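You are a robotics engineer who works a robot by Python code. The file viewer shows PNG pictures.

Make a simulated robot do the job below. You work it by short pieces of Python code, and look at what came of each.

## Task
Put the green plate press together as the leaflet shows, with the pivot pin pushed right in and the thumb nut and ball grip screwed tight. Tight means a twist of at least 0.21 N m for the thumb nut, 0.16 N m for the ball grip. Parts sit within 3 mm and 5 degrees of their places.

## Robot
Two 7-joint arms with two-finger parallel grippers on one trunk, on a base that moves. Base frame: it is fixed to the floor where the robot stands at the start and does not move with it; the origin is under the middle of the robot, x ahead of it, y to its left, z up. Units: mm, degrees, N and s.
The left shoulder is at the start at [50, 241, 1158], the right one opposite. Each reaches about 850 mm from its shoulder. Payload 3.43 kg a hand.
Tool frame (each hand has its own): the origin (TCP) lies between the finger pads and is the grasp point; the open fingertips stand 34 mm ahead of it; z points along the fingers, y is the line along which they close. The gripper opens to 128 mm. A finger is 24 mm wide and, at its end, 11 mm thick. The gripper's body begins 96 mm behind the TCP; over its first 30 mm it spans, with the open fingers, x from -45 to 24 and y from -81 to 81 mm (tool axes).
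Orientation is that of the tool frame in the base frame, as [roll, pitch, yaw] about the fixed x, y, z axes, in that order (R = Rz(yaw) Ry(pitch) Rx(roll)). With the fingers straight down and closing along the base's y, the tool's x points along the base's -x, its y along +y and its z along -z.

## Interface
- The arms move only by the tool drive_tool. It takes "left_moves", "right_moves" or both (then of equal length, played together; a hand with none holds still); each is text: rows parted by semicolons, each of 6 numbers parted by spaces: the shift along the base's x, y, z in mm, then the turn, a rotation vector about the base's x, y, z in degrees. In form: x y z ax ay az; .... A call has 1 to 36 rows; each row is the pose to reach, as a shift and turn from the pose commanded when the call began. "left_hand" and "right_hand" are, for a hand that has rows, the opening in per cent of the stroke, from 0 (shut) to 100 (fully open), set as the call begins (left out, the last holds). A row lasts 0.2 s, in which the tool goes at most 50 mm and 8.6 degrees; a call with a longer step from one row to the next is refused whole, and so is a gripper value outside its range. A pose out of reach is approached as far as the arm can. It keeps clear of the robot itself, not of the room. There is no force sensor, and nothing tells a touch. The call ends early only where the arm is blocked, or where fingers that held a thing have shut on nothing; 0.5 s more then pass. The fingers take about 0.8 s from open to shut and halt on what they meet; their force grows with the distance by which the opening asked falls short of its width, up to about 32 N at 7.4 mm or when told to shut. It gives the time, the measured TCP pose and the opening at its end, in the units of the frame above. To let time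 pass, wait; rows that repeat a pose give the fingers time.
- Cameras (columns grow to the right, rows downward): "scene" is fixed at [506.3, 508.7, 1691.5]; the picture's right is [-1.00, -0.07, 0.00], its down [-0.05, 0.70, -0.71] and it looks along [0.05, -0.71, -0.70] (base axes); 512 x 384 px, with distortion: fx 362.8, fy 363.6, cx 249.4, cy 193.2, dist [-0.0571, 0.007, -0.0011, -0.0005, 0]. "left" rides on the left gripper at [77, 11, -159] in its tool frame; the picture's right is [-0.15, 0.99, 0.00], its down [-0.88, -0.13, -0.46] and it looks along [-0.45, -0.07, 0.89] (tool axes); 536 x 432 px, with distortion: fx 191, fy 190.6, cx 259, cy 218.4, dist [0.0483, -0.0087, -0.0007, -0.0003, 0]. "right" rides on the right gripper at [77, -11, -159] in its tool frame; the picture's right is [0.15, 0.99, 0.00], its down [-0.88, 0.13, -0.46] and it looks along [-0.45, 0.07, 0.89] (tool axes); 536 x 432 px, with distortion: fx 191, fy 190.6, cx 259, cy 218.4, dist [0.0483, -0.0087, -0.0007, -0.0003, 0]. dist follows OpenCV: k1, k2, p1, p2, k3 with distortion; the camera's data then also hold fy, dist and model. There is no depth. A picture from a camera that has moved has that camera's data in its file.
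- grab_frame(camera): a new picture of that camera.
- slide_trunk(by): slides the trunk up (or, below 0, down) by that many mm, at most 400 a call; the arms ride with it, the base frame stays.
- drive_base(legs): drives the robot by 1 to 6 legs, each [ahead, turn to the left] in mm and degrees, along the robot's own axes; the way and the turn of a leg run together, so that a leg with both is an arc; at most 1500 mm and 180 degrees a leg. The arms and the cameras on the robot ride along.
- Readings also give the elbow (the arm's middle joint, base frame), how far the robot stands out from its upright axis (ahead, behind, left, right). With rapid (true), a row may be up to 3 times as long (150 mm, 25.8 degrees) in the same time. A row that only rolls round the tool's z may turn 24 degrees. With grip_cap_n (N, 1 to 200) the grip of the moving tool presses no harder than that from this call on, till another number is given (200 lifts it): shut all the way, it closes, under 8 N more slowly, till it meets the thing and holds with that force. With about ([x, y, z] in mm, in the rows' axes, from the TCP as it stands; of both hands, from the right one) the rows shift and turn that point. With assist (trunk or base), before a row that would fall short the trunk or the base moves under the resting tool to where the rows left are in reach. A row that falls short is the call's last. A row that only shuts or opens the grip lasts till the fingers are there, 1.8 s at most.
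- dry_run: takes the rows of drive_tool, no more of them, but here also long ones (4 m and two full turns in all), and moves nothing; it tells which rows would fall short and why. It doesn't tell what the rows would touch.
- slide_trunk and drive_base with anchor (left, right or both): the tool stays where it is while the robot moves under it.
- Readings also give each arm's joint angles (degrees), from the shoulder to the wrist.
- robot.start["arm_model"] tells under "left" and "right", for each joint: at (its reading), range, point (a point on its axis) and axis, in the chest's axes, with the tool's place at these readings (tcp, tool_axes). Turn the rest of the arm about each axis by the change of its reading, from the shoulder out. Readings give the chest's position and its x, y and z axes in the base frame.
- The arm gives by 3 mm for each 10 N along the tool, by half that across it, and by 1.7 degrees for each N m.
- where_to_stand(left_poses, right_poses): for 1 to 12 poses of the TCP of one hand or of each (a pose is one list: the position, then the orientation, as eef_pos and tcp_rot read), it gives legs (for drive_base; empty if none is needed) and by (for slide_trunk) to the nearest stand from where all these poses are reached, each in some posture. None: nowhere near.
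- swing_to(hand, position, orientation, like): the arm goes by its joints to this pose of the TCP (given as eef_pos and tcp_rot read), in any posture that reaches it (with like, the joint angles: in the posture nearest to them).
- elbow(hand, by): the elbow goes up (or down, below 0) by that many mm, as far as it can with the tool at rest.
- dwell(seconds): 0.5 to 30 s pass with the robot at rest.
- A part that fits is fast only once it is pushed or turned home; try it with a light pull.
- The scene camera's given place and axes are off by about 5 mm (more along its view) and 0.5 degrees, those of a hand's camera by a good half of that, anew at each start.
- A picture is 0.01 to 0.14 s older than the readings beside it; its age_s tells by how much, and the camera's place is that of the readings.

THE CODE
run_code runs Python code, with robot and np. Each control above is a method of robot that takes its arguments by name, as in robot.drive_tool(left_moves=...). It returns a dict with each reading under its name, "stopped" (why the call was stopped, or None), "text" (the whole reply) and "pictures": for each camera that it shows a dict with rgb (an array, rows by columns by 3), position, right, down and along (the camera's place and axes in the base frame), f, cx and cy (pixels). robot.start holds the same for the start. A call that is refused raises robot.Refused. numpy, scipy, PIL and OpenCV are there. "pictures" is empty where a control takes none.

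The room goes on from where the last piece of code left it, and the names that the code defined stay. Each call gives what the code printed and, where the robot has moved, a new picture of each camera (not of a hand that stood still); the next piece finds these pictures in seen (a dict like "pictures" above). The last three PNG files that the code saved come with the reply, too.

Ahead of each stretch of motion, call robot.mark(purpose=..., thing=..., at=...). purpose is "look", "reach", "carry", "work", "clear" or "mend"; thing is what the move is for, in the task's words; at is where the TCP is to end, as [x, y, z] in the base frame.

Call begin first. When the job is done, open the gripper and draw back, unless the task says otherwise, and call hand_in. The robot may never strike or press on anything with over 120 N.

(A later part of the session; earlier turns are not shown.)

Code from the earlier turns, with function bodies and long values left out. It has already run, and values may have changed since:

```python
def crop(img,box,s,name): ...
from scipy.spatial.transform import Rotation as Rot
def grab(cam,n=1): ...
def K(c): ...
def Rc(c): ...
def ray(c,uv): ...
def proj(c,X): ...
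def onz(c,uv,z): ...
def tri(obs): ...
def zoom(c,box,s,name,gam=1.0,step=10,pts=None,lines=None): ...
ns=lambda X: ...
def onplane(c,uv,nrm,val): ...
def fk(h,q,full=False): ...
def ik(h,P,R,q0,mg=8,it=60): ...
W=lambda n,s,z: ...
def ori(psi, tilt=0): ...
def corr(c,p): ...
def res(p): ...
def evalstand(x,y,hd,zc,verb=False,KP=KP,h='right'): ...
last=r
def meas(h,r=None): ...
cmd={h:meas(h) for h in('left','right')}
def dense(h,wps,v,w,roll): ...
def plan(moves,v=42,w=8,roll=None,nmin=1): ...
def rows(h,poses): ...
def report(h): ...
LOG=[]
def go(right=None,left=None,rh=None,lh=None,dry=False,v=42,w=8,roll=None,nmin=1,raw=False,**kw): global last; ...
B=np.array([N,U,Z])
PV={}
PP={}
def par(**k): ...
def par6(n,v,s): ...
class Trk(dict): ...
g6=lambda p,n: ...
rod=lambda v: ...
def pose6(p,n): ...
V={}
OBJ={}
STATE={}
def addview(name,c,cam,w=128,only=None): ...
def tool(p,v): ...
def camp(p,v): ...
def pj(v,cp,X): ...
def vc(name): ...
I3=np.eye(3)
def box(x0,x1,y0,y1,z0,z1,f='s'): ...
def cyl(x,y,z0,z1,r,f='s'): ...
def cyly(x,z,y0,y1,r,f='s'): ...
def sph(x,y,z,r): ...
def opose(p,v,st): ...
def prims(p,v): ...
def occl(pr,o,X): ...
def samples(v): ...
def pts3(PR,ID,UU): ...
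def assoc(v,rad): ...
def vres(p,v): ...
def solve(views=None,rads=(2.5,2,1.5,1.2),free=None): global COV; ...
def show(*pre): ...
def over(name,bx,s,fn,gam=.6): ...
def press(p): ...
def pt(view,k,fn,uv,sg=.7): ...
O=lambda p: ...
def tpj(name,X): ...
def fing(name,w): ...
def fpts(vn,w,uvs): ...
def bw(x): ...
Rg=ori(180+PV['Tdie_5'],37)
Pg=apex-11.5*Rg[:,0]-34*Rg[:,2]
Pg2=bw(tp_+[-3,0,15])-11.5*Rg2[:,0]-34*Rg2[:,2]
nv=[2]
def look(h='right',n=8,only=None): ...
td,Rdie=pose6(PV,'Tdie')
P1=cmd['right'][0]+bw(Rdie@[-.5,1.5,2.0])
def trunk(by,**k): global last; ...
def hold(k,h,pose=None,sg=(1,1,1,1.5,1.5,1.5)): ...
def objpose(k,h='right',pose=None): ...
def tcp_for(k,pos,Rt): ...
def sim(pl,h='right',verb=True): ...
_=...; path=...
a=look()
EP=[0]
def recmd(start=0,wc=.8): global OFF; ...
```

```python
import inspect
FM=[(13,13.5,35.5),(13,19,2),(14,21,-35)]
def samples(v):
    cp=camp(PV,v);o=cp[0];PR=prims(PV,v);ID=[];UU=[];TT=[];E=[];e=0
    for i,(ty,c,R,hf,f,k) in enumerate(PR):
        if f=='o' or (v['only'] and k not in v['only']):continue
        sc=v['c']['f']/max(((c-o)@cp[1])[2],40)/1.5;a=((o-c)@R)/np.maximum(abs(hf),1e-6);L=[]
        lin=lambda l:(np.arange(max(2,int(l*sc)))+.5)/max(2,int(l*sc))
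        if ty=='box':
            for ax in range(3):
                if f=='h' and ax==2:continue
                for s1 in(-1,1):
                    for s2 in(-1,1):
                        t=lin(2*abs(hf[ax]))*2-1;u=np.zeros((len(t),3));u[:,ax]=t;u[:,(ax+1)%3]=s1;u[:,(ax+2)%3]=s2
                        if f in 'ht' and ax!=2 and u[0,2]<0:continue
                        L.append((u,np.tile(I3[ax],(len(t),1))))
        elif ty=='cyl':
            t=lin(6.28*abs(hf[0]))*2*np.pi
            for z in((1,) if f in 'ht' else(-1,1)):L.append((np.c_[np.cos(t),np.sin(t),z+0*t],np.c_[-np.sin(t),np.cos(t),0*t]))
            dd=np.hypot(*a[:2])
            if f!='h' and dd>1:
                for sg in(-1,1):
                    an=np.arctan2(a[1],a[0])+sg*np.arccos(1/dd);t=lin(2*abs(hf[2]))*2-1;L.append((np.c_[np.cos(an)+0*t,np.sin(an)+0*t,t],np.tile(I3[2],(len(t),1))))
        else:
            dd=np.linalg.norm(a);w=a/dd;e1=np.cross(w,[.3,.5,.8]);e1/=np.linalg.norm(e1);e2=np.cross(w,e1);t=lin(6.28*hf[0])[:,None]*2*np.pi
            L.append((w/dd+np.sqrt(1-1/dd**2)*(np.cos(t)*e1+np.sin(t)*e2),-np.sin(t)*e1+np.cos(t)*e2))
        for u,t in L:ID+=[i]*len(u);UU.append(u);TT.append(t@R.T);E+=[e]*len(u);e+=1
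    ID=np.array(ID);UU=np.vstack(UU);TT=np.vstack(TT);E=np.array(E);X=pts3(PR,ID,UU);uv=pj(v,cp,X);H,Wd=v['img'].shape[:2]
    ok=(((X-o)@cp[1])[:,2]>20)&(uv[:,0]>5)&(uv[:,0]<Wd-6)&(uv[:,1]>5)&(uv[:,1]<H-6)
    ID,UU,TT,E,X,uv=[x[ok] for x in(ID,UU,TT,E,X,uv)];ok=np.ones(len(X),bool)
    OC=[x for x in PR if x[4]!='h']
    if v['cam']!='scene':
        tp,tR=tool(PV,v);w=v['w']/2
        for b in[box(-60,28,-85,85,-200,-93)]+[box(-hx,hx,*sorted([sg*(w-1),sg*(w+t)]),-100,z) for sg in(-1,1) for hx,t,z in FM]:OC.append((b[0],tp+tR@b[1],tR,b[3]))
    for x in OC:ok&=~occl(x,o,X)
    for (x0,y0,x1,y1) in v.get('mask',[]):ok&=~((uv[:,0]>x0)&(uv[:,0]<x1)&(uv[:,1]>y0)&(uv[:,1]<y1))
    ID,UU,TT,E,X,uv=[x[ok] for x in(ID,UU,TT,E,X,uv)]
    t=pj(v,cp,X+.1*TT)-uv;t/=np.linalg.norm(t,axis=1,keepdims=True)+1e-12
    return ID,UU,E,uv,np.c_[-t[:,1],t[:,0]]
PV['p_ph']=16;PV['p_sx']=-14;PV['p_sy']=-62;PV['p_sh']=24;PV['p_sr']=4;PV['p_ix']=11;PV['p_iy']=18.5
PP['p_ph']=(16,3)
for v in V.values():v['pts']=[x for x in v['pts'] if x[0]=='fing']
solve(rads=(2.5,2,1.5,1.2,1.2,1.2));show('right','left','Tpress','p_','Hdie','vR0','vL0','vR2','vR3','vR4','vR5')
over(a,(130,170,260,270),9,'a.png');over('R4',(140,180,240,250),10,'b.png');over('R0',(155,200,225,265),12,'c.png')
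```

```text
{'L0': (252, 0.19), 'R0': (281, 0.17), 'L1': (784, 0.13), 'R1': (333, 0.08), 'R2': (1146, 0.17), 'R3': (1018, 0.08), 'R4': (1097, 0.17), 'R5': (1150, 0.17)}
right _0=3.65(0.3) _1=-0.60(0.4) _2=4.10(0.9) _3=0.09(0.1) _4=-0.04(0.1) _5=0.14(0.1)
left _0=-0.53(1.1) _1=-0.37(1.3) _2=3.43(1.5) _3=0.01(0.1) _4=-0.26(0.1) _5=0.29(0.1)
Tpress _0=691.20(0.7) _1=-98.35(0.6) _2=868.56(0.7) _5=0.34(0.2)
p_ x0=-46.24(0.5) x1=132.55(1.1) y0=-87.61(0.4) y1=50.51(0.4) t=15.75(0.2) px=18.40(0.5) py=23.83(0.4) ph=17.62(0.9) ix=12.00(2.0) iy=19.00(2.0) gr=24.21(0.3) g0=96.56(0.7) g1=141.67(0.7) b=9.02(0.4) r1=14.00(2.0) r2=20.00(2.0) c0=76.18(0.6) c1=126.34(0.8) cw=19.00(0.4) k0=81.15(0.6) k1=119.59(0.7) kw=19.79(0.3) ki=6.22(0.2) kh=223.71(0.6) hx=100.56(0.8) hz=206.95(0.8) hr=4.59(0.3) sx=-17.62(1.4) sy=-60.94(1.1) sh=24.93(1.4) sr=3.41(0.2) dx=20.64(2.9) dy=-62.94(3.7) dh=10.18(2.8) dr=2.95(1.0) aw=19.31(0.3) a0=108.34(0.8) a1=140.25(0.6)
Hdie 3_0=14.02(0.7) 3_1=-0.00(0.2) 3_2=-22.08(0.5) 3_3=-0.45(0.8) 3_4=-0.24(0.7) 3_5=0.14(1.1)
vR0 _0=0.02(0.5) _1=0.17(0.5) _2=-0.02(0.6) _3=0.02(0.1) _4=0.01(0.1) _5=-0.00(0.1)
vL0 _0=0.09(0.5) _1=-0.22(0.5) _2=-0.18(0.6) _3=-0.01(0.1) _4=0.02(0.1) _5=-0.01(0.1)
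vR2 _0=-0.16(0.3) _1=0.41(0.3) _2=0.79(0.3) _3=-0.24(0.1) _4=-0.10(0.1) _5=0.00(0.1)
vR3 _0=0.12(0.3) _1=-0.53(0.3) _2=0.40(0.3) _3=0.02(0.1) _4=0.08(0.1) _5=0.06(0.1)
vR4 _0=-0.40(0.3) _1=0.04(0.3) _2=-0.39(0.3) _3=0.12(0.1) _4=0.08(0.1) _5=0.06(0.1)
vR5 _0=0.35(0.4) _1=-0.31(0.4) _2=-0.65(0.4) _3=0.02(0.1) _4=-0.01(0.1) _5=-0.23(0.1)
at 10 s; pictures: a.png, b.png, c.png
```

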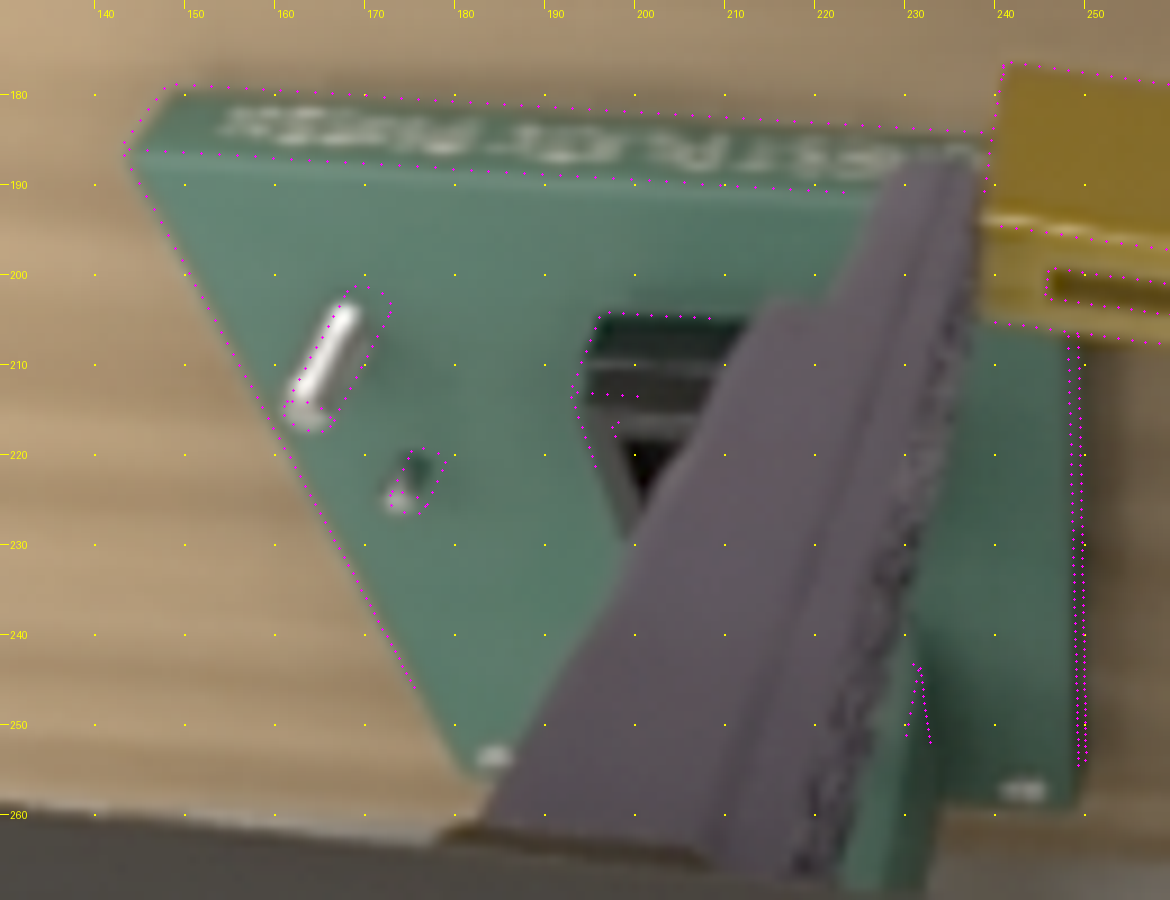

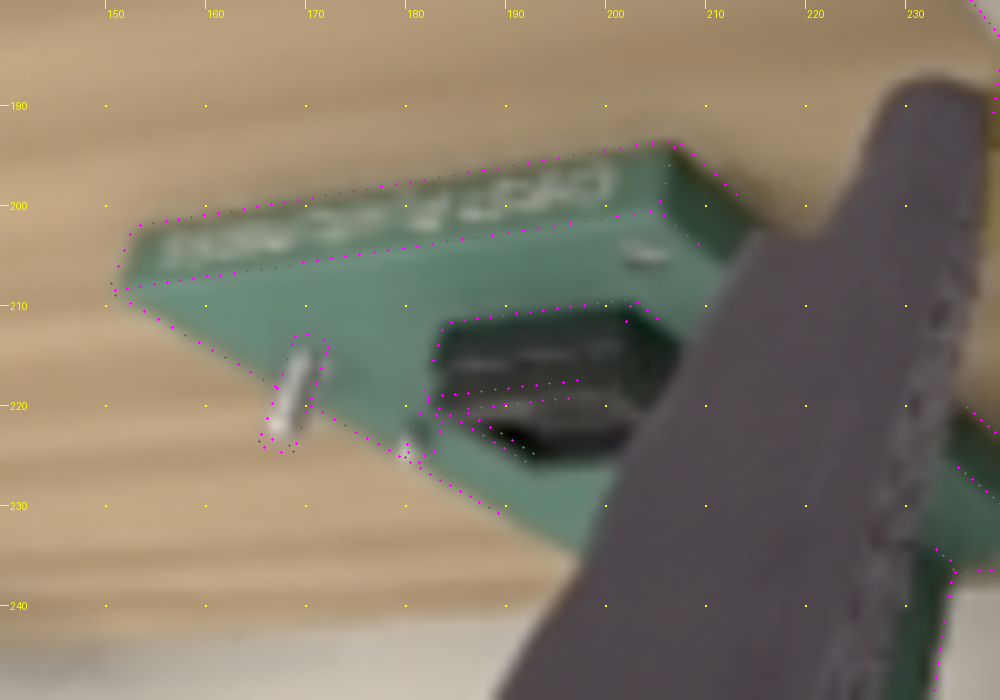

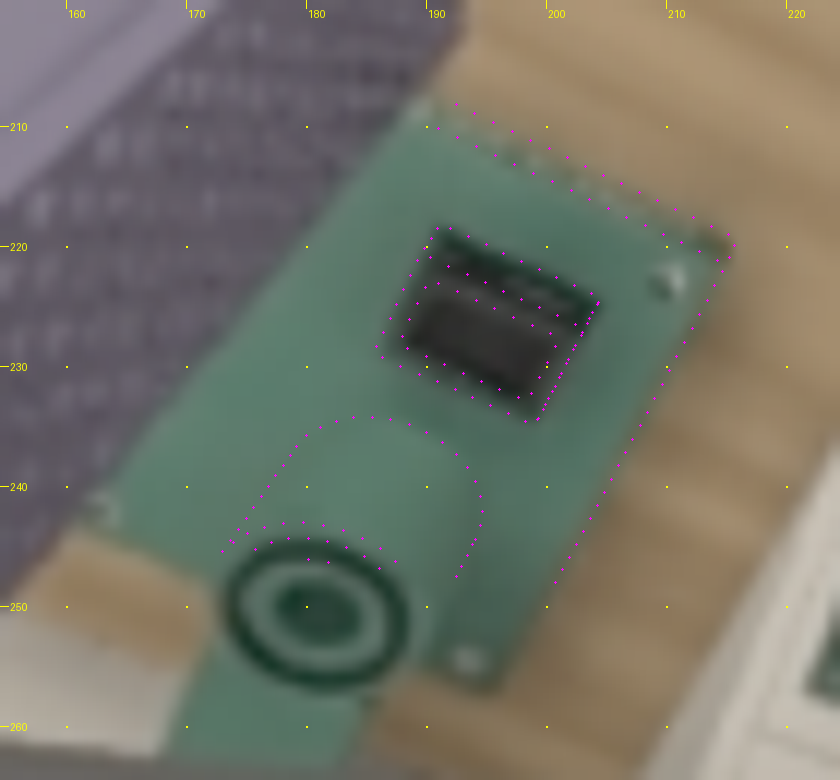

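```python
par(p_ch=(1,2))
def press(p):
    q=lambda k:p['p_'+k]
    return[box(q('x0'),q('x1'),q('y0'),q('y1'),-q('t'),-q('ch')),box(-q('px'),q('px'),-q('py'),q('py'),0,q('ph')),box(-q('ix'),q('ix'),-q('iy'),q('iy'),q('ph'),q('ph'),'h'),
    cyl(0,0,q('g0'),q('g1'),q('gr'))]+[cyl(0,0,q('g1'),q('g1'),q(k),'h') for k in('b','r1','r2')]+[box(q('c0'),q('c1'),-q('cw'),q('cw'),0,q('a1'),'t'),box(10,q('c0'),-q('aw'),q('aw'),q('a0'),q('a1')),
    box(q('k0'),q('k1'),q('ki'),q('kw'),q('a1'),q('kh'),'t'),box(q('k0'),q('k1'),-q('kw'),-q('ki'),q('a1'),q('kh'),'t'),cyly(q('hx'),q('hz'),q('kw'),q('kw'),q('hr'),'h'),cyly(q('hx'),q('hz'),-q('kw'),-q('kw'),q('hr'),'h'),
    cyl(q('sx'),q('sy'),0,q('sh'),q('sr'),'o'),cyl(q('dx'),q('dy'),0,q('dh'),q('dr'),'o')]
OBJ['press']=press
PV['Tpress_2']+=1.2
for k in('g0','g1','a0','a1','kh','hz'):PV['p_'+k]-=1.2
PV['p_t']+=1.2;par(p_ph=(20,3),p_px=(17,2),p_ix=(11,1),p_iy=(18.5,1))
pt('R5','press',lambda p:(-p['p_ix'],-p['p_iy'],p['p_ph']),(198.2,218.3),.4)
pt('R4','press',lambda p:(p['p_px'],-p['p_py'],p['p_ph']),(193,226.8),.7)
solve(rads=(2,1.5,1.2,1.2,1.2));show('right','Tpress','p_','Hdie')
over(a,(155,190,225,240),14,'a.png');over('R4',(160,195,220,240),14,'b.png');over('L1',(55,180,115,225),14,'c.png')
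```

```text
{'L0': (252, 0.2), 'R0': (280, 0.16), 'L1': (787, 0.11), 'R1': (333, 0.07), 'R2': (1138, 0.17), 'R3': (1018, 0.08), 'R4': (1105, 0.17), 'R5': (1148, 0.17)}
right _0=3.68(0.3) _1=-0.59(0.4) _2=4.15(0.9) _3=0.09(0.1) _4=-0.03(0.1) _5=0.14(0.1)
Tpress _0=690.49(0.8) _1=-97.65(0.6) _2=869.11(0.8) _5=0.29(0.2)
p_ x0=-44.97(0.7) x1=133.36(1.2) y0=-88.76(0.6) y1=49.32(0.6) t=16.76(0.7) px=18.15(0.4) py=23.46(0.3) ph=19.61(0.6) ix=10.55(0.6) iy=18.17(0.5) gr=24.28(0.3) g0=96.99(0.7) g1=142.11(0.8) b=9.07(0.4) r1=15.70(0.5) r2=20.00(2.0) c0=76.06(0.6) c1=126.30(0.8) cw=18.85(0.3) k0=81.06(0.5) k1=119.43(0.7) kw=19.69(0.3) ki=6.23(0.2) kh=223.61(0.7) hx=100.55(0.8) hz=206.82(0.8) hr=4.56(0.3) sx=-15.00(6.0) sy=-63.00(6.0) sh=26.00(5.0) sr=4.00(1.0) dx=20.00(6.0) dy=-63.00(6.0) dh=10.00(4.0) dr=3.00(1.0) aw=19.27(0.3) a0=108.44(0.9) a1=140.33(0.6) ch=1.01(0.6)
Hdie 3_0=14.06(0.7) 3_1=0.02(0.2) 3_2=-22.11(0.5) 3_3=-0.43(0.7) 3_4=-0.28(0.7) 3_5=0.15(1.1)
at 10 s; pictures: a.png, b.png, c.png
```

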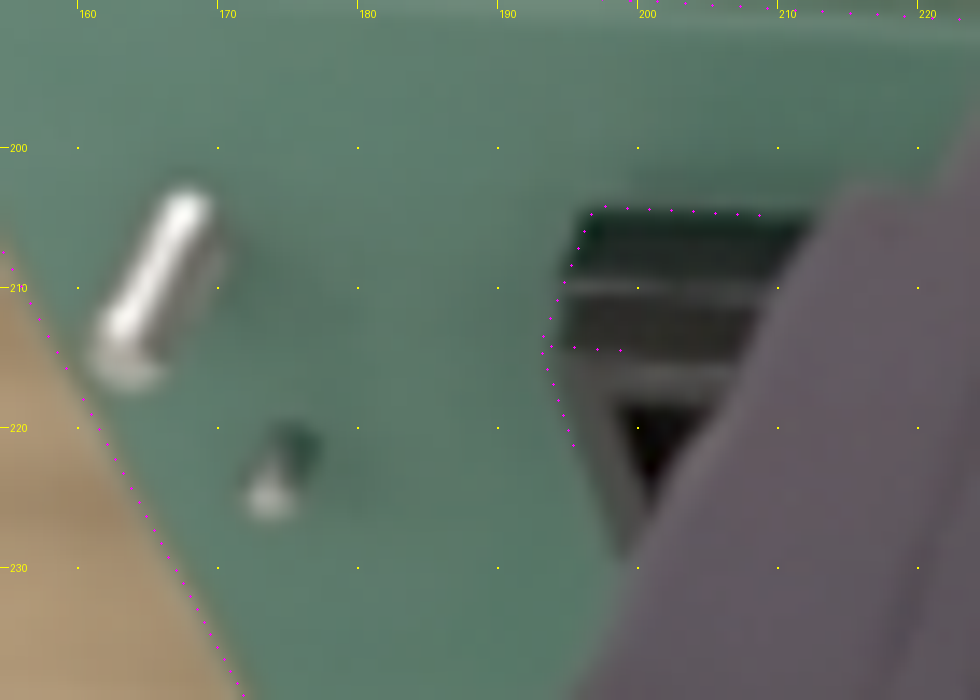

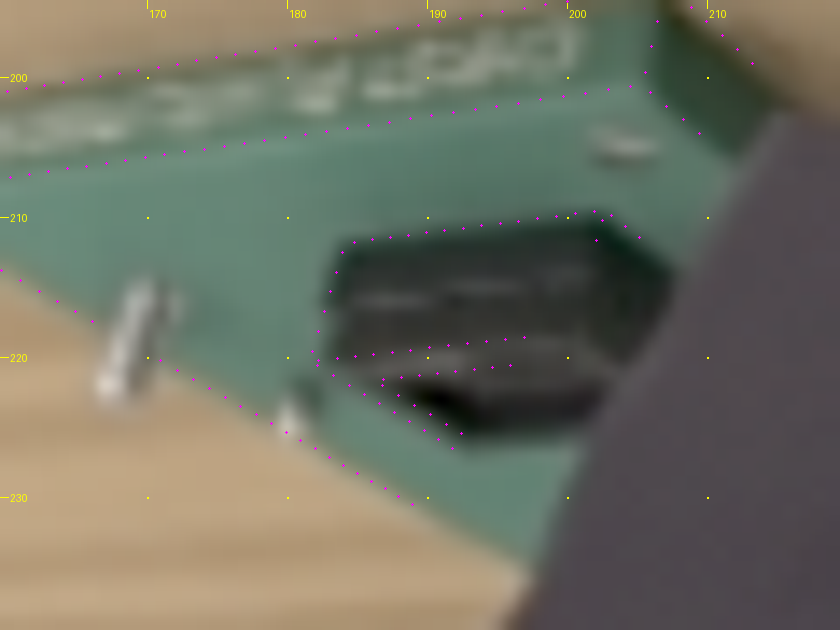

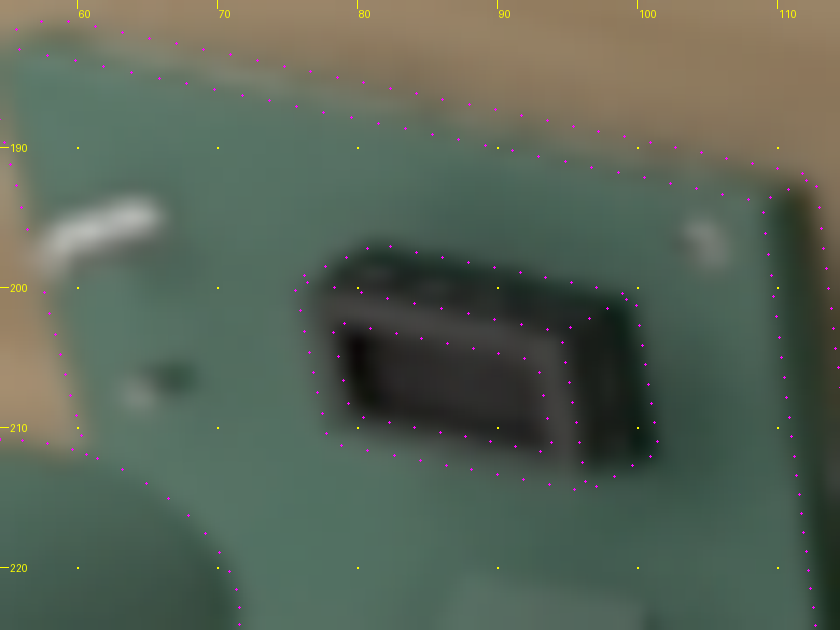

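```python
def objpose(k,h='right',pose=None):
    st=STATE[k];t,R=pose6(PV,st[0])
    if len(st)==1:return t,R
    p,Rt=pose or cmd[h];return ns(p)+OFF[0]+B@Rt@st[2]@t,B@Rt@st[2]@R
def tcp_for(k,pos,Rt):
    st=STATE[k];t,R=pose6(PV,st[0]);return(bw(np.array(pos)-OFF[0])-Rt@st[2]@t,Rt)
Rg2=ori(180.3,37)
path=[tcp_for('die',[650,-88,917],ori(179.5,33)),tcp_for('die',[670,-97,916],Rg2),tcp_for('die',[690.7,-97.7,915.5],Rg2)]
robot.mark(purpose='carry',thing='die',at=list(path[-1][0]-[0,0,14]))
go(right=path,v=22,w=5)
a=look();recmd()
par(p_pm=(10,2),p_pl=(1,1))
_press=press
def press2(p):
    L=_press(p);q=lambda k:p['p_'+k];l=q('pl')
    L[1]=box(-q('px'),q('px'),-q('py'),q('py'),0,q('pm'));return L+[box(-q('px')+l,q('px')-l,-q('py')+l,q('py')-l,q('pm'),q('ph'),'t')]
OBJ['press']=press2
solve(rads=(2,1.5,1.2,1.2));show('Tpress','p_p','p_i','Hdie','v'+a)
def rel(k,a,k2='press'):
    v=V[a];t,R=opose(PV,v,v['state'][k]);t2,R2_=opose(PV,v,v['state'][k2]);x=R2_.T@(t-t2),Rot.from_matrix(R2_.T@R).as_rotvec(degrees=True);print(k,'in',k2,*x);return x
rel('die',a)
over(a,(205,150,305,230),12,'a.png')
```

```text
right cmd [677.06 -97.45 938.5 ] meas-cmd [-0.35  0.23  0.1 ] rot -0.24 -0.10 -0.18 w 35.3 q [ 101.   82. -124.  136. -145.   69.  -90.] chest 1218.8 t 11.7
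R6 camtool-cmd [0.18 0.5  0.39]
{'R0': (275, 0.16), 'L1': (767, 0.15), 'R1': (331, 0.07), 'R2': (1138, 0.18), 'R3': (1020, 0.08), 'R4': (1113, 0.17), 'R5': (1161, 0.17), 'R6': (892, 0.18)}
Tpress _0=690.65(0.7) _1=-97.92(0.4) _2=869.02(0.8) _5=0.28(0.1)
p_p x=18.20(0.5) y=24.29(0.2) h=19.38(0.3) m=9.88(0.3) l=1.16(0.2)
p_i x=10.51(0.6) y=17.91(0.5)
Hdie 3_0=13.96(0.7) 3_1=0.02(0.2) 3_2=-22.07(0.5) 3_3=-0.59(0.7) 3_4=-0.21(0.7) 3_5=-0.02(1.1)
vR6 _0=0.00(0.4) _1=0.04(0.4) _2=-0.07(0.3) _3=0.01(0.1) _4=0.10(0.1) _5=-0.11(0.1)
die in press [ 0.07  0.41 46.86] [-0.7  -0.2  -0.27]
at 12 s; pictures: scene, right, a.png
```

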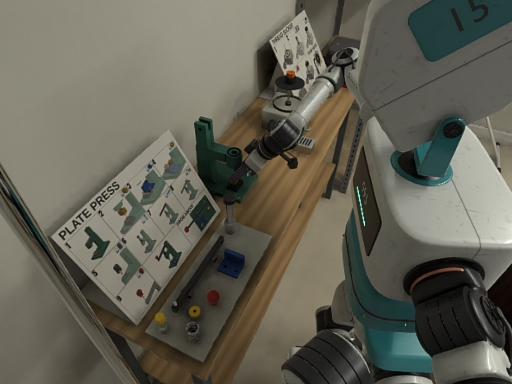

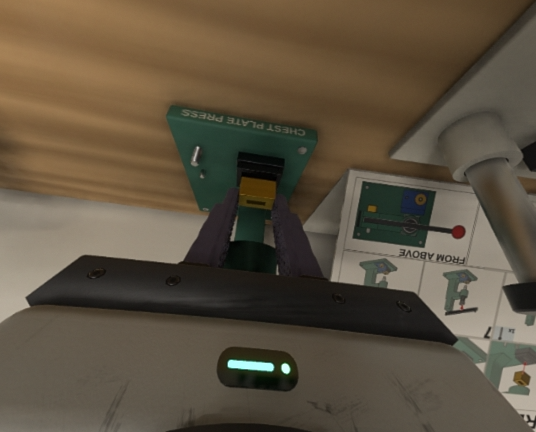

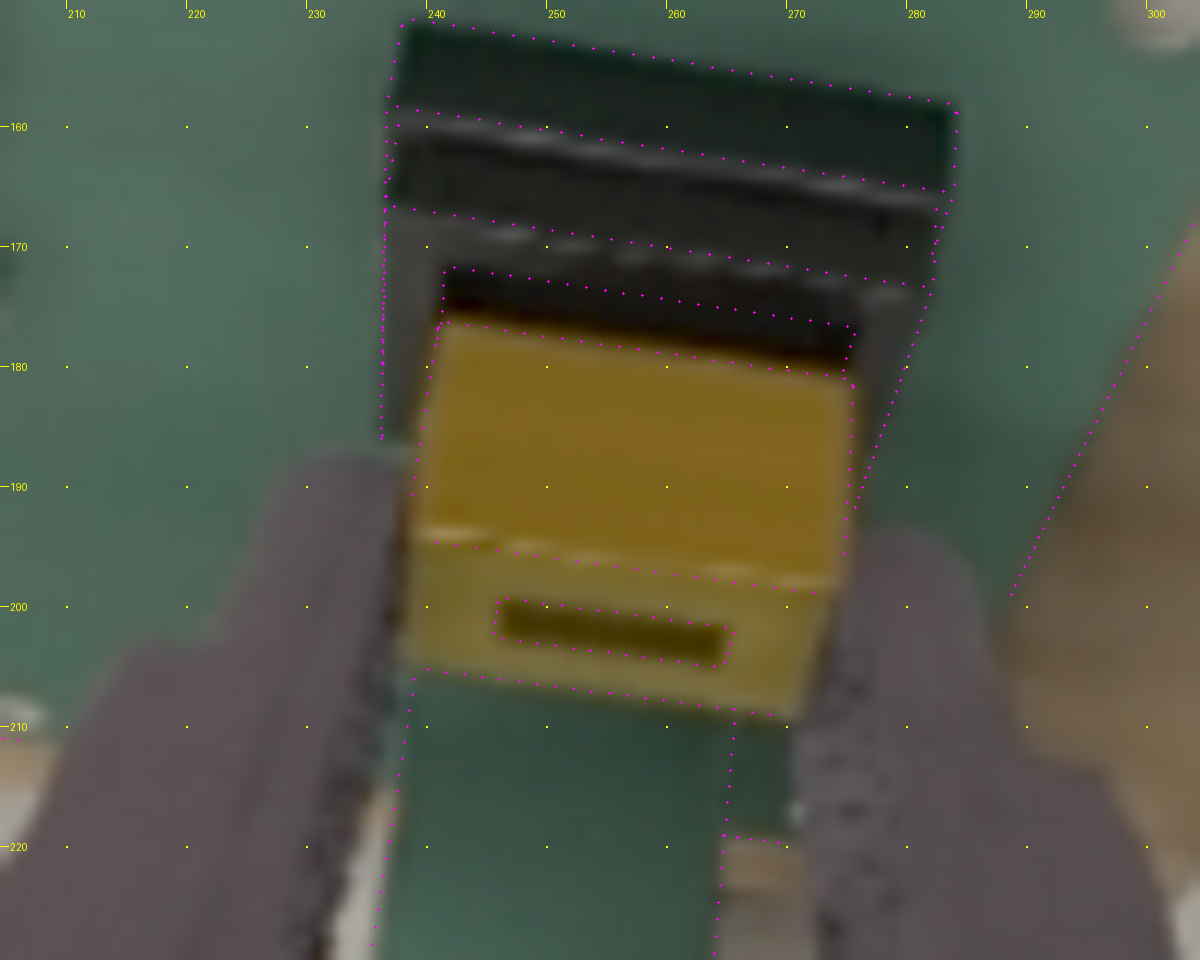

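```python
def mv(d,rv=(0,0,0),about=None,h='right',base=None):
    p,R=base or cmd[h];Q=rod(bw(rv));c=p if about is None else bw(about)
    return(c+Q@(p-c)+bw(d),Q@R)
def lookc(k=None,sg=(1,1,1,2,2,2),sv=3,h='right'):
    if k:
        st=STATE[k];nm='H%s%d'%(k,nv[0]+1);par6(nm,g6(PV,st[0]),sg);STATE[k]=(nm,)+st[1:]
    a=look(h);v=V[a];v['contact']=True;par6('v'+a,[0]*6,[1]*3+[.2]*3)
    solve([a],free=['v'+a+'_']+([nm+'_'] if k else[]),rads=(3,2.5,2,1.5,1.2))
    tp,tR=tool(PV,v);print('tool-cmd',tp-ns(cmd[h][0])-OFF[0],Rot.from_matrix(tR@(B@cmd[h][1]).T).as_rotvec(degrees=True))
    if k:print('slip',g6(PV,nm)-g6(PV,st[0]));rel(k,a)
    return a
go(right=[mv([0,-.4,-9.5],[.4,0,.2],objpose('die')[0])],v=4)
a=lookc('die');over(a,(205,150,305,230),10,'a.png')
```

```text
right cmd [677.06 -98.05 929.  ] meas-cmd [-1.8   0.16 -1.6 ] rot -0.08 0.10 0.14 w 35.3 q [ 100.   82. -124.  135. -147.   67.  -89.] chest 1218.7 t 12.7
R7 camtool-cmd [-0.64  0.48 -0.76]
{'R7': (869, 0.16)}
tool-cmd [ 0.22  0.29 -0.21] [-0.01  0.12 -0.38]
slip [-0.28 -0.01  0.15  0.04  0.14  0.12]
die in press [-0.09  0.14 37.16] [-0.16  0.05 -0.16]
at 13 s; pictures: scene, right, a.png
```

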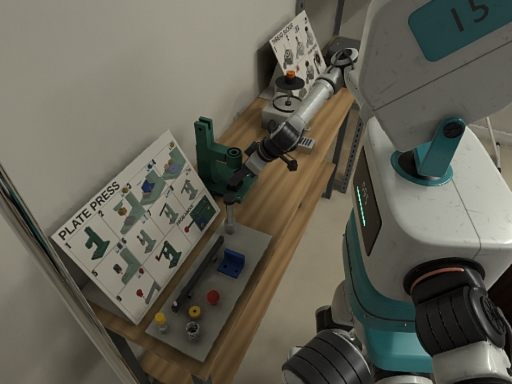

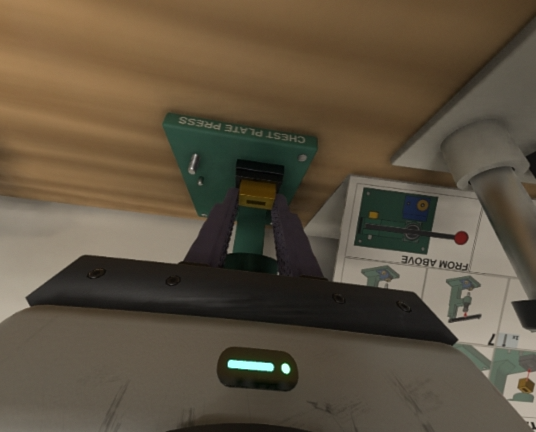

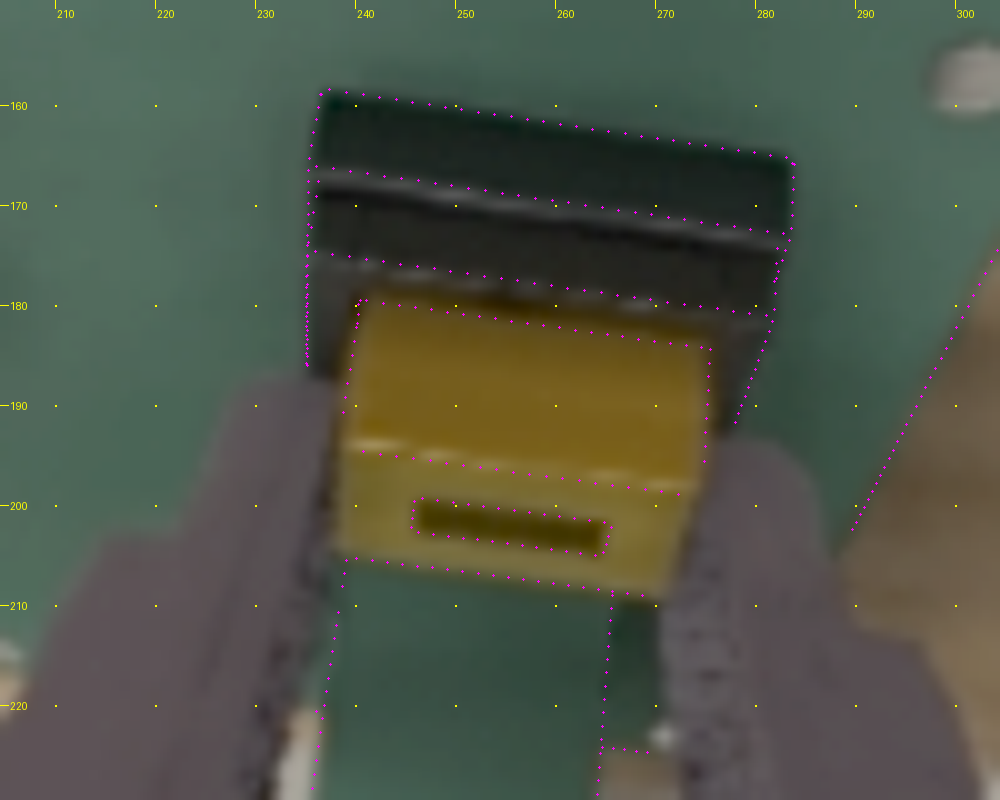

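```python
t=mv([0,0,-8.5]);robot.mark(purpose='work',thing='die',at=list(t[0]))
go(right=[t],v=3)
a=lookc('die');over(a,(205,150,305,230),10,'a.png')
```

```text
right cmd [677.06 -98.05 920.5 ] meas-cmd [-0.82  0.12  4.9 ] rot -0.40 -0.20 0.10 w 35.3 q [  99.   81. -125.  135. -148.   67.  -88.] chest 1217.9 t 13.5
R8 camtool-cmd [-0.27 -0.72  3.84]
{'R8': (804, 0.17)}
tool-cmd [-0.17  0.43  5.18] [-0.25 -0.11 -0.02]
slip [-0.15  0.09  0.11  0.15 -0.03 -0.04]
die in press [-0.54  0.37 34.22] [-0.24 -0.21  0.17]
at 14 s; pictures: scene, right, a.png
```

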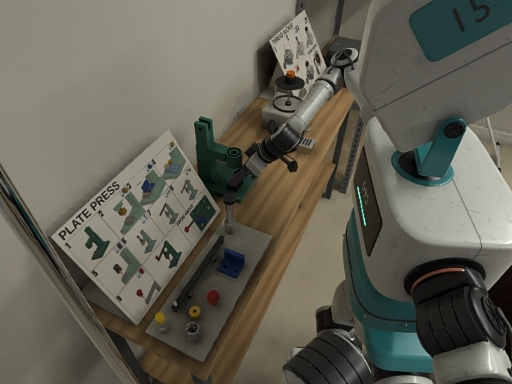

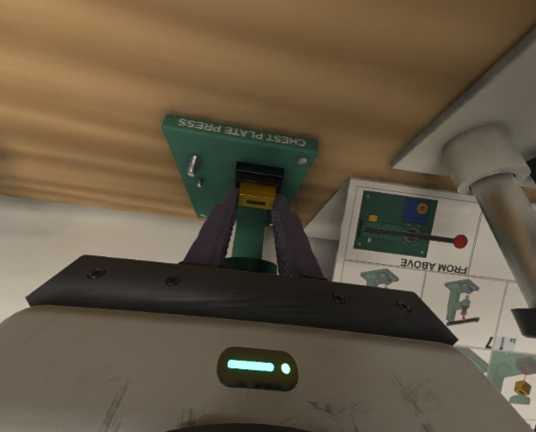

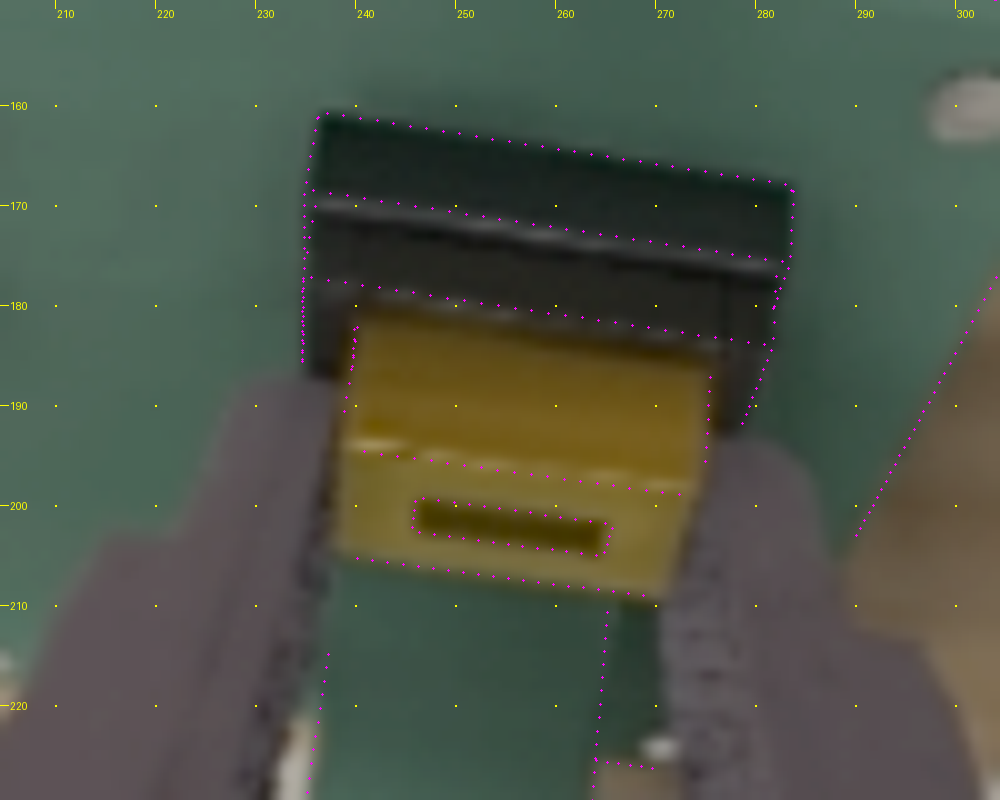

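```python
t=mv([0,0,7]);robot.mark(purpose='work',thing='die',at=list(t[0]))
go(right=[t],v=4)
a=lookc('die')
zoom(V[a]['c'],(330,165,480,300),8,'a.png',.8)
```

```text
right cmd [677.06 -98.05 927.5 ] meas-cmd [-0.56  0.54  0.  ] rot -0.16 0.10 0.08 w 35.3 q [  99.   82. -124.  135. -147.   67.  -89.] chest 1217.5 t 14.4
R9 camtool-cmd [ 0.37 -0.21  0.18]
{'R9': (810, 0.19)}
tool-cmd [-0.12  0.29 -0.34] [-0.09  0.18 -0.01]
slip [ 0.05 -0.04 -0.03 -0.16  0.16 -0.16]
die in press [-0.56  0.24 35.59] [-0.24  0.24  0.02]
at 14 s; pictures: scene, a.png
```

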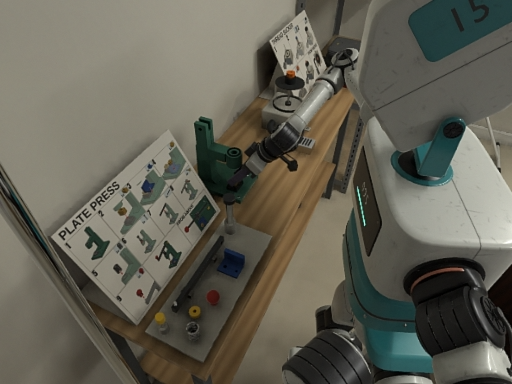

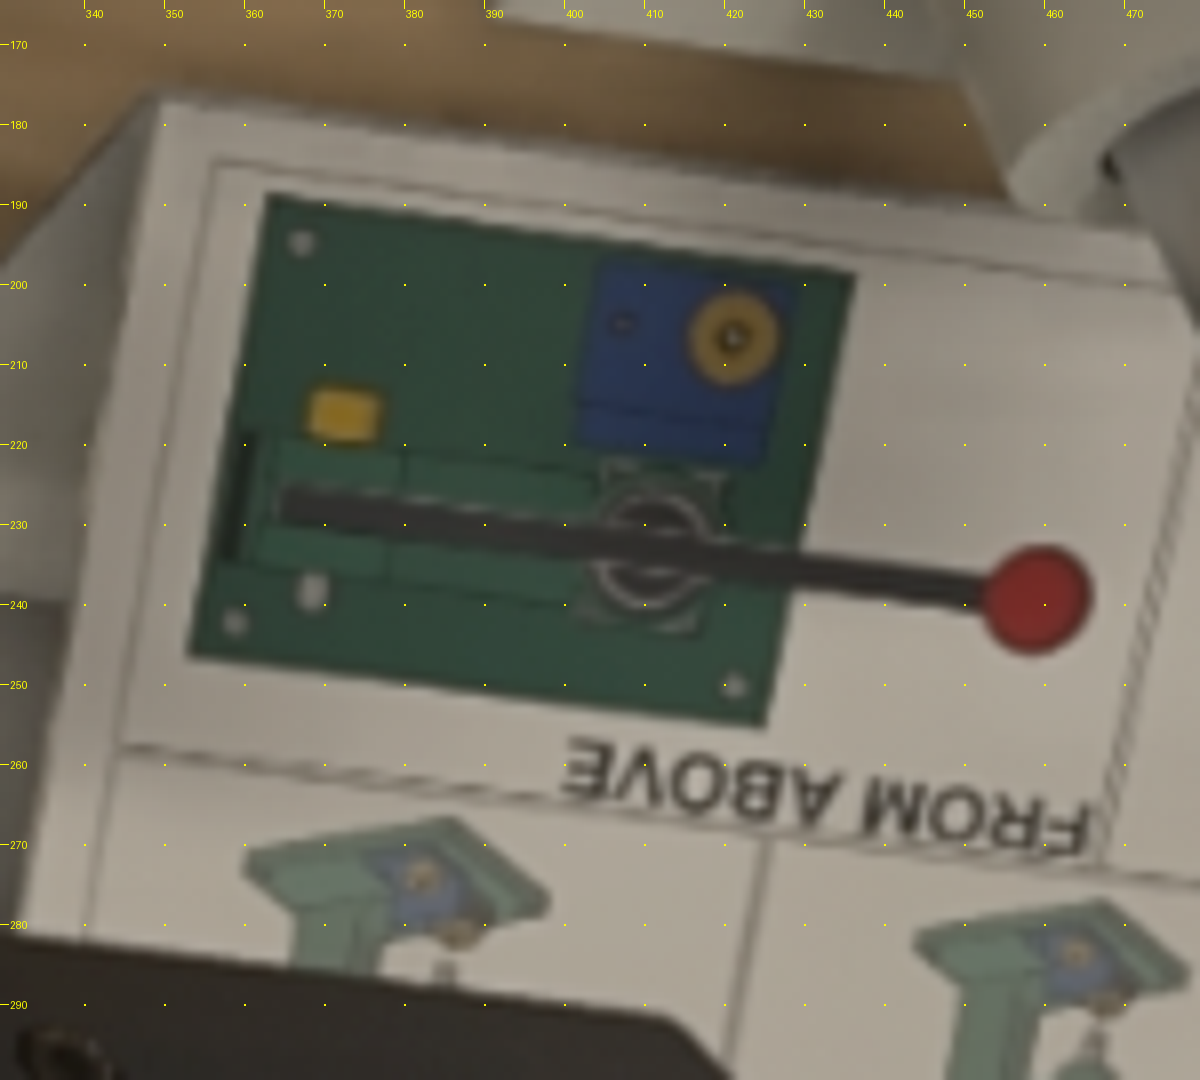

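```python
t=mv([0,0,-10]);robot.mark(purpose='work',thing='die',at=list(t[0]))
go(right=[t],v=4)
a=lookc('die');over(a,(205,150,305,230),10,'a.png')
zoom(V['R6']['c'],(175,135,225,190),16,'b.png',.7,step=5)
```

```text
right cmd [677.06 -98.05 917.5 ] meas-cmd [-0.04  0.86  7.  ] rot -0.48 -0.50 -0.06 w 35.3 q [  98.   81. -124.  135. -148.   67.  -88.] chest 1218.8 t 15.2
R10 camtool-cmd [-2.13  0.08  7.75]
{'R10': (797, 0.17)}
tool-cmd [-0.4   0.47  8.03] [-0.35 -0.46 -0.09]
slip [-0.07 -0.    0.05 -0.13 -0.07 -0.09]
die in press [-0.66  0.31 34.17] [-0.64 -0.47 -0.15]
at 15 s; pictures: scene, a.png, b.png
```

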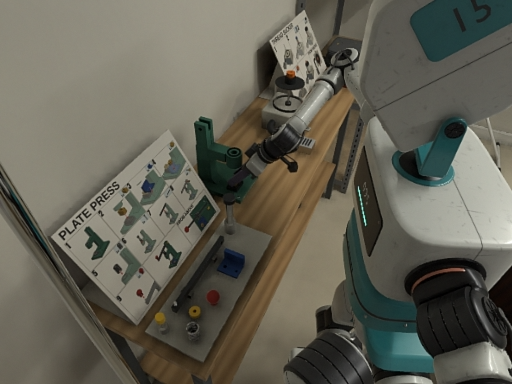

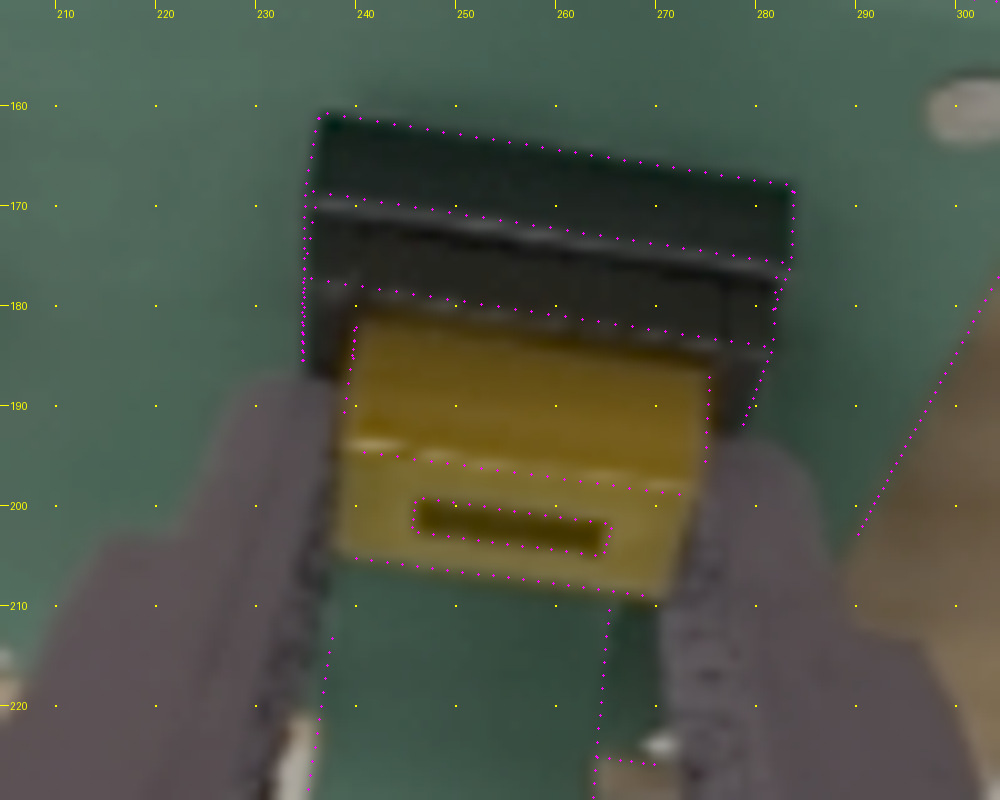

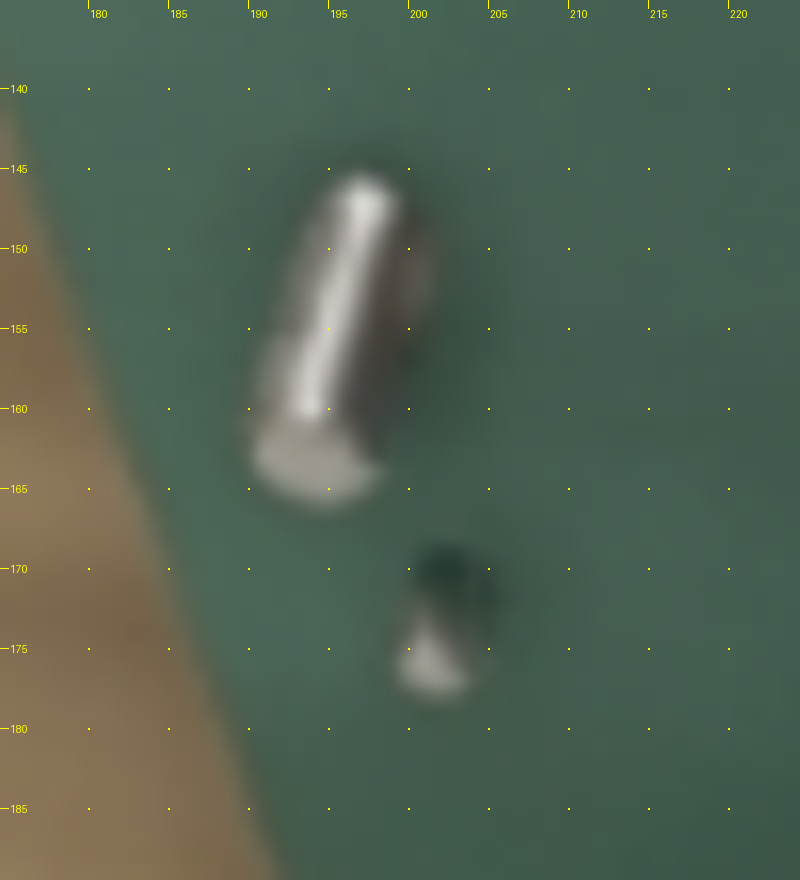

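```python
def place(k,t,yaw,sg=(1,1,1,1,1,1)):
    nm='P%s%d'%(k,nv[0]);par6(nm,list(t)+[0,0,yaw],sg);STATE[k]=(nm,)
def pw(x):
    t,R=pose6(PV,'Tpress');return t+R@np.array(x,float)
def tipat(pos,Rt):return(bw(np.array(pos,float)-OFF[0])-34*Rt[:,2],Rt)
tf,Rf=pose6(PV,'Tfence');Rfg=ori(PV['Tfence_5']-90,20)
Gf=tipat(tf+Rf@[0,-3,14],Rfg);Gf0=(Gf[0]+W(0,15,60),Rfg)
ret=[tipat([668,-98,918],ori(180,35)),tipat([630,-60,925],ori(174,22)),tipat([555,20,935],ori(150,10)),tipat([540,100,938],ori(118,14)),Gf0]
Rf2=ori(-89.7,20)
car=[tipat([550,150,925],Rfg),tipat([520,80,940],ori(45,15)),tipat([540,-20,945],ori(0,15)),tipat([600,-130,940],ori(-50,18)),tipat([650,-135,925],ori(-85,20)),tipat(pw([0,-29,48]),Rf2),tipat(pw([0,-29,14]),Rf2)]
_=go(right=ret+[Gf]+car,dry=True,v=60,w=12);sim(_);
```

```text
27 rows right hand would fall short: row 19 (row 19: joint 4 at its end (1 is at the shoulder); short by 19.0 mm and 216.0 degrees; another posture of the arm reaches the last pose; with assist the robot looks for a place from which the rows are in reach)
[ 103.   81. -121.  140. -135.   75.  -89.] 0.0 elbow [ 454. -369. 1224.] d 246
[ 105.   71. -117.  138. -117.   81.  -81.] 0.0 elbow [ 495. -335. 1241.] d 258
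[ 104.   61. -113.  136. -107.   84.  -64.] 0.0 elbow [ 531. -293. 1254.] d 265
[ 103.   52. -109.  134.  -98.   85.  -48.] 0.0 elbow [ 556. -252. 1261.] d 277
[ 102.   43. -107.  129.  -94.   87.  -32.] 0.0 elbow [ 575. -205. 1265.] d 299
[ 101.   34. -106.  123.  -91.   89.  -18.] 0.0 elbow [ 586. -159. 1267.] d 327
[ 100.   26. -105.  115.  -87.   91.   -7.] 0.0 elbow [ 590. -116. 1266.] d 361
[  99.   18. -105.  103.  -83.   94.    1.] 0.0 elbow [ 588.  -75. 1262.] d 409
[  98.   11. -105.   91.  -80.   96.    7.] 0.0 elbow [ 582.  -35. 1256.] d 458
[  93.   11. -108.   90.  -84.   92.    8.] 0.0 elbow [ 584.  -36. 1229.] d 460
[  97.   13. -106.   94.  -81.   95.   10.] 0.0 elbow [ 585.  -47. 1251.] d 444
[  98.   18. -105.   98.  -78.   94.   20.] 0.0 elbow [ 589.  -73. 1254.] d 429
[  98.   24. -105.  103.  -76.   92.   31.] 0.0 elbow [ 591. -103. 1256.] d 411
[  99.   30. -105.  108.  -75.   90.   42.] 0.0 elbow [ 590. -135. 1258.] d 392
[ 100.   36. -105.  112.  -74.   88.   51.] 0.0 elbow [ 585. -170. 1260.] d 373
[ 101.   43. -106.  115.  -73.   87.   59.] 0.0 elbow [ 574. -209. 1259.] d 361
[ 102.   51. -107.  117.  -73.   86.   65.] 0.0 elbow [ 559. -247. 1257.] d 351
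[ 103.   59. -108.  119.  -73.   85.   71.] 0.0 elbow [ 538. -283. 1253.] d 344
[ 104.   66. -109.  119.  -73.   85.   76.] 0.0 elbow [ 514. -315. 1248.] d 342
[ 104.   73. -110.  118.  -73.   85.   80.] 0.0 elbow [ 489. -341. 1240.] d 349
[ 105.   79. -110.  116.  -73.   85.   84.] 0.0 elbow [ 465. -361. 1233.] d 359
[ 105.   84. -110.  113.  -73.   85.   89.] 0.0 elbow [ 441. -377. 1226.] d 371
[ 106.   88. -110.  110.  -73.   84.   94.] 0.0 elbow [ 423. -387. 1220.] d 383
[ 105.   89. -111.  108.  -73.   80.  102.] 0.0 elbow [ 418. -390. 1219.] d 389
[ 105.   90. -111.  107.  -74.   76.  112.] 0.0 elbow [ 413. -392. 1217.] d 394
[ 104.   88. -112.  104.  -74.   71.  120.] 0.0 elbow [ 422. -388. 1219.] d 407
[ 100.   83. -116.   98.  -73.   63.  119.] 0.0 elbow [ 447. -373. 1220.] d 431
at 15 s; pictures: scene
```

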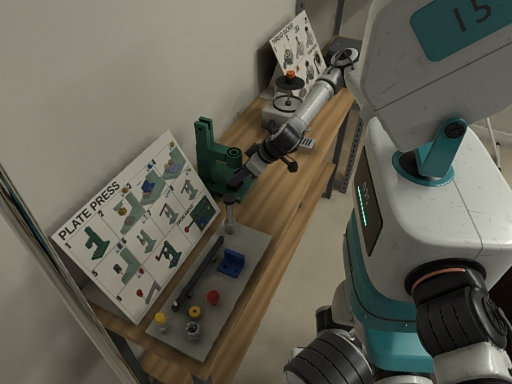

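```python
def rows(h,poses):
    p0,r0=cmd[h];out=[];pv=np.zeros(3)
    for p,R in poses:
        v=Rot.from_matrix(R@r0.T).as_rotvec(degrees=True);n=np.linalg.norm(v)
        if n>1e-6:v=min([v+k*360*v/n for k in(-1,0,1)],key=lambda x:np.linalg.norm(x-pv))
        pv=v;out.append(' '.join('%.3f'%x for x in np.r_[p-p0,v]))
    return '; '.join(out)
robot.mark(purpose='clear',thing='die',at=list(ret[0][0]))
go(right=[mv([0,0,8])],rh=54)
place('die',pw([-.4,.3,34.2]),.3)
robot.mark(purpose='reach',thing='fence',at=list(Gf[0]))
pl=plan({'right':ret[:1]},v=20)['right'];c0=cmd['right'];cmd['right']=pl[-1];pl+=plan({'right':ret[1:]})['right'];cmd['right']=c0
go(right=pl,raw=True)
a=look();recmd()
def base_views():return[n for n,v in V.items() if not v.get('contact')]
solve(base_views(),rads=(2,1.5,1.2));show('right','Tfence','f_','Tlever','l_','Tpress','v'+a)
over(a,(170,80,350,240),6,'a.png')
```

```text
right cmd [677.06 -98.05 925.5 ] meas-cmd [-0.49 -1.26 -1.8 ] rot -0.32 0.10 -0.14 w 54.2 q [  98.   82. -124.  135. -147.   67.  -89.] chest 1219.1 t 16.0
right cmd [558.92 181.74 966.66] meas-cmd [-2.29 -0.39 -0.86] rot 0.00 0.00 0.08 w 54.2 q [  96.   10. -103.   89.  -81.   98.    8.] chest 1220.4 t 19.5
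R11 camtool-cmd [-1.91 -0.59 -0.16]
{'L1': (773, 0.16), 'R1': (334, 0.07), 'R2': (1148, 0.16), 'R3': (1020, 0.09), 'R4': (1117, 0.17), 'R5': (1161, 0.17), 'R6': (891, 0.17), 'R11': (814, 0.11)}
right _0=3.72(0.3) _1=-0.76(0.4) _2=5.13(0.7) _3=0.09(0.1) _4=0.01(0.1) _5=0.09(0.1)
Tfence _0=559.31(0.4) _1=151.51(0.3) _2=860.15(0.6) _5=180.80(0.2)
f_ l=30.41(0.1) t=11.52(0.2) h=35.91(0.2) w=54.66(0.1) b=5.57(0.2) x1=-13.54(0.2) y1=-36.52(0.2) r1=4.50(0.1) x2=20.52(0.2) y2=-36.78(0.1) r2=3.40(0.1) z0=0.65(0.2) l2=28.79(0.1)
Tlever _0=619.99(0.4) _1=130.09(2.9) _2=880.88(0.6) _5=-89.71(0.1)
l_ x0=-231.17(2.9) x1=14.32(2.9) w=5.81(0.1) z0=-12.39(0.2) hr=4.50(1.0) sx=-218.29(2.9) sr=3.98(0.5) sh=6.43(0.5)
Tpress _0=690.88(0.6) _1=-98.21(0.4) _2=868.71(0.7) _5=0.23(0.1)
vR11 _0=-1.18(0.4) _1=0.77(0.4) _2=0.46(0.3) _3=-0.01(0.1) _4=0.05(0.1) _5=0.01(0.1)
at 19 s; pictures: scene, right, a.png
```

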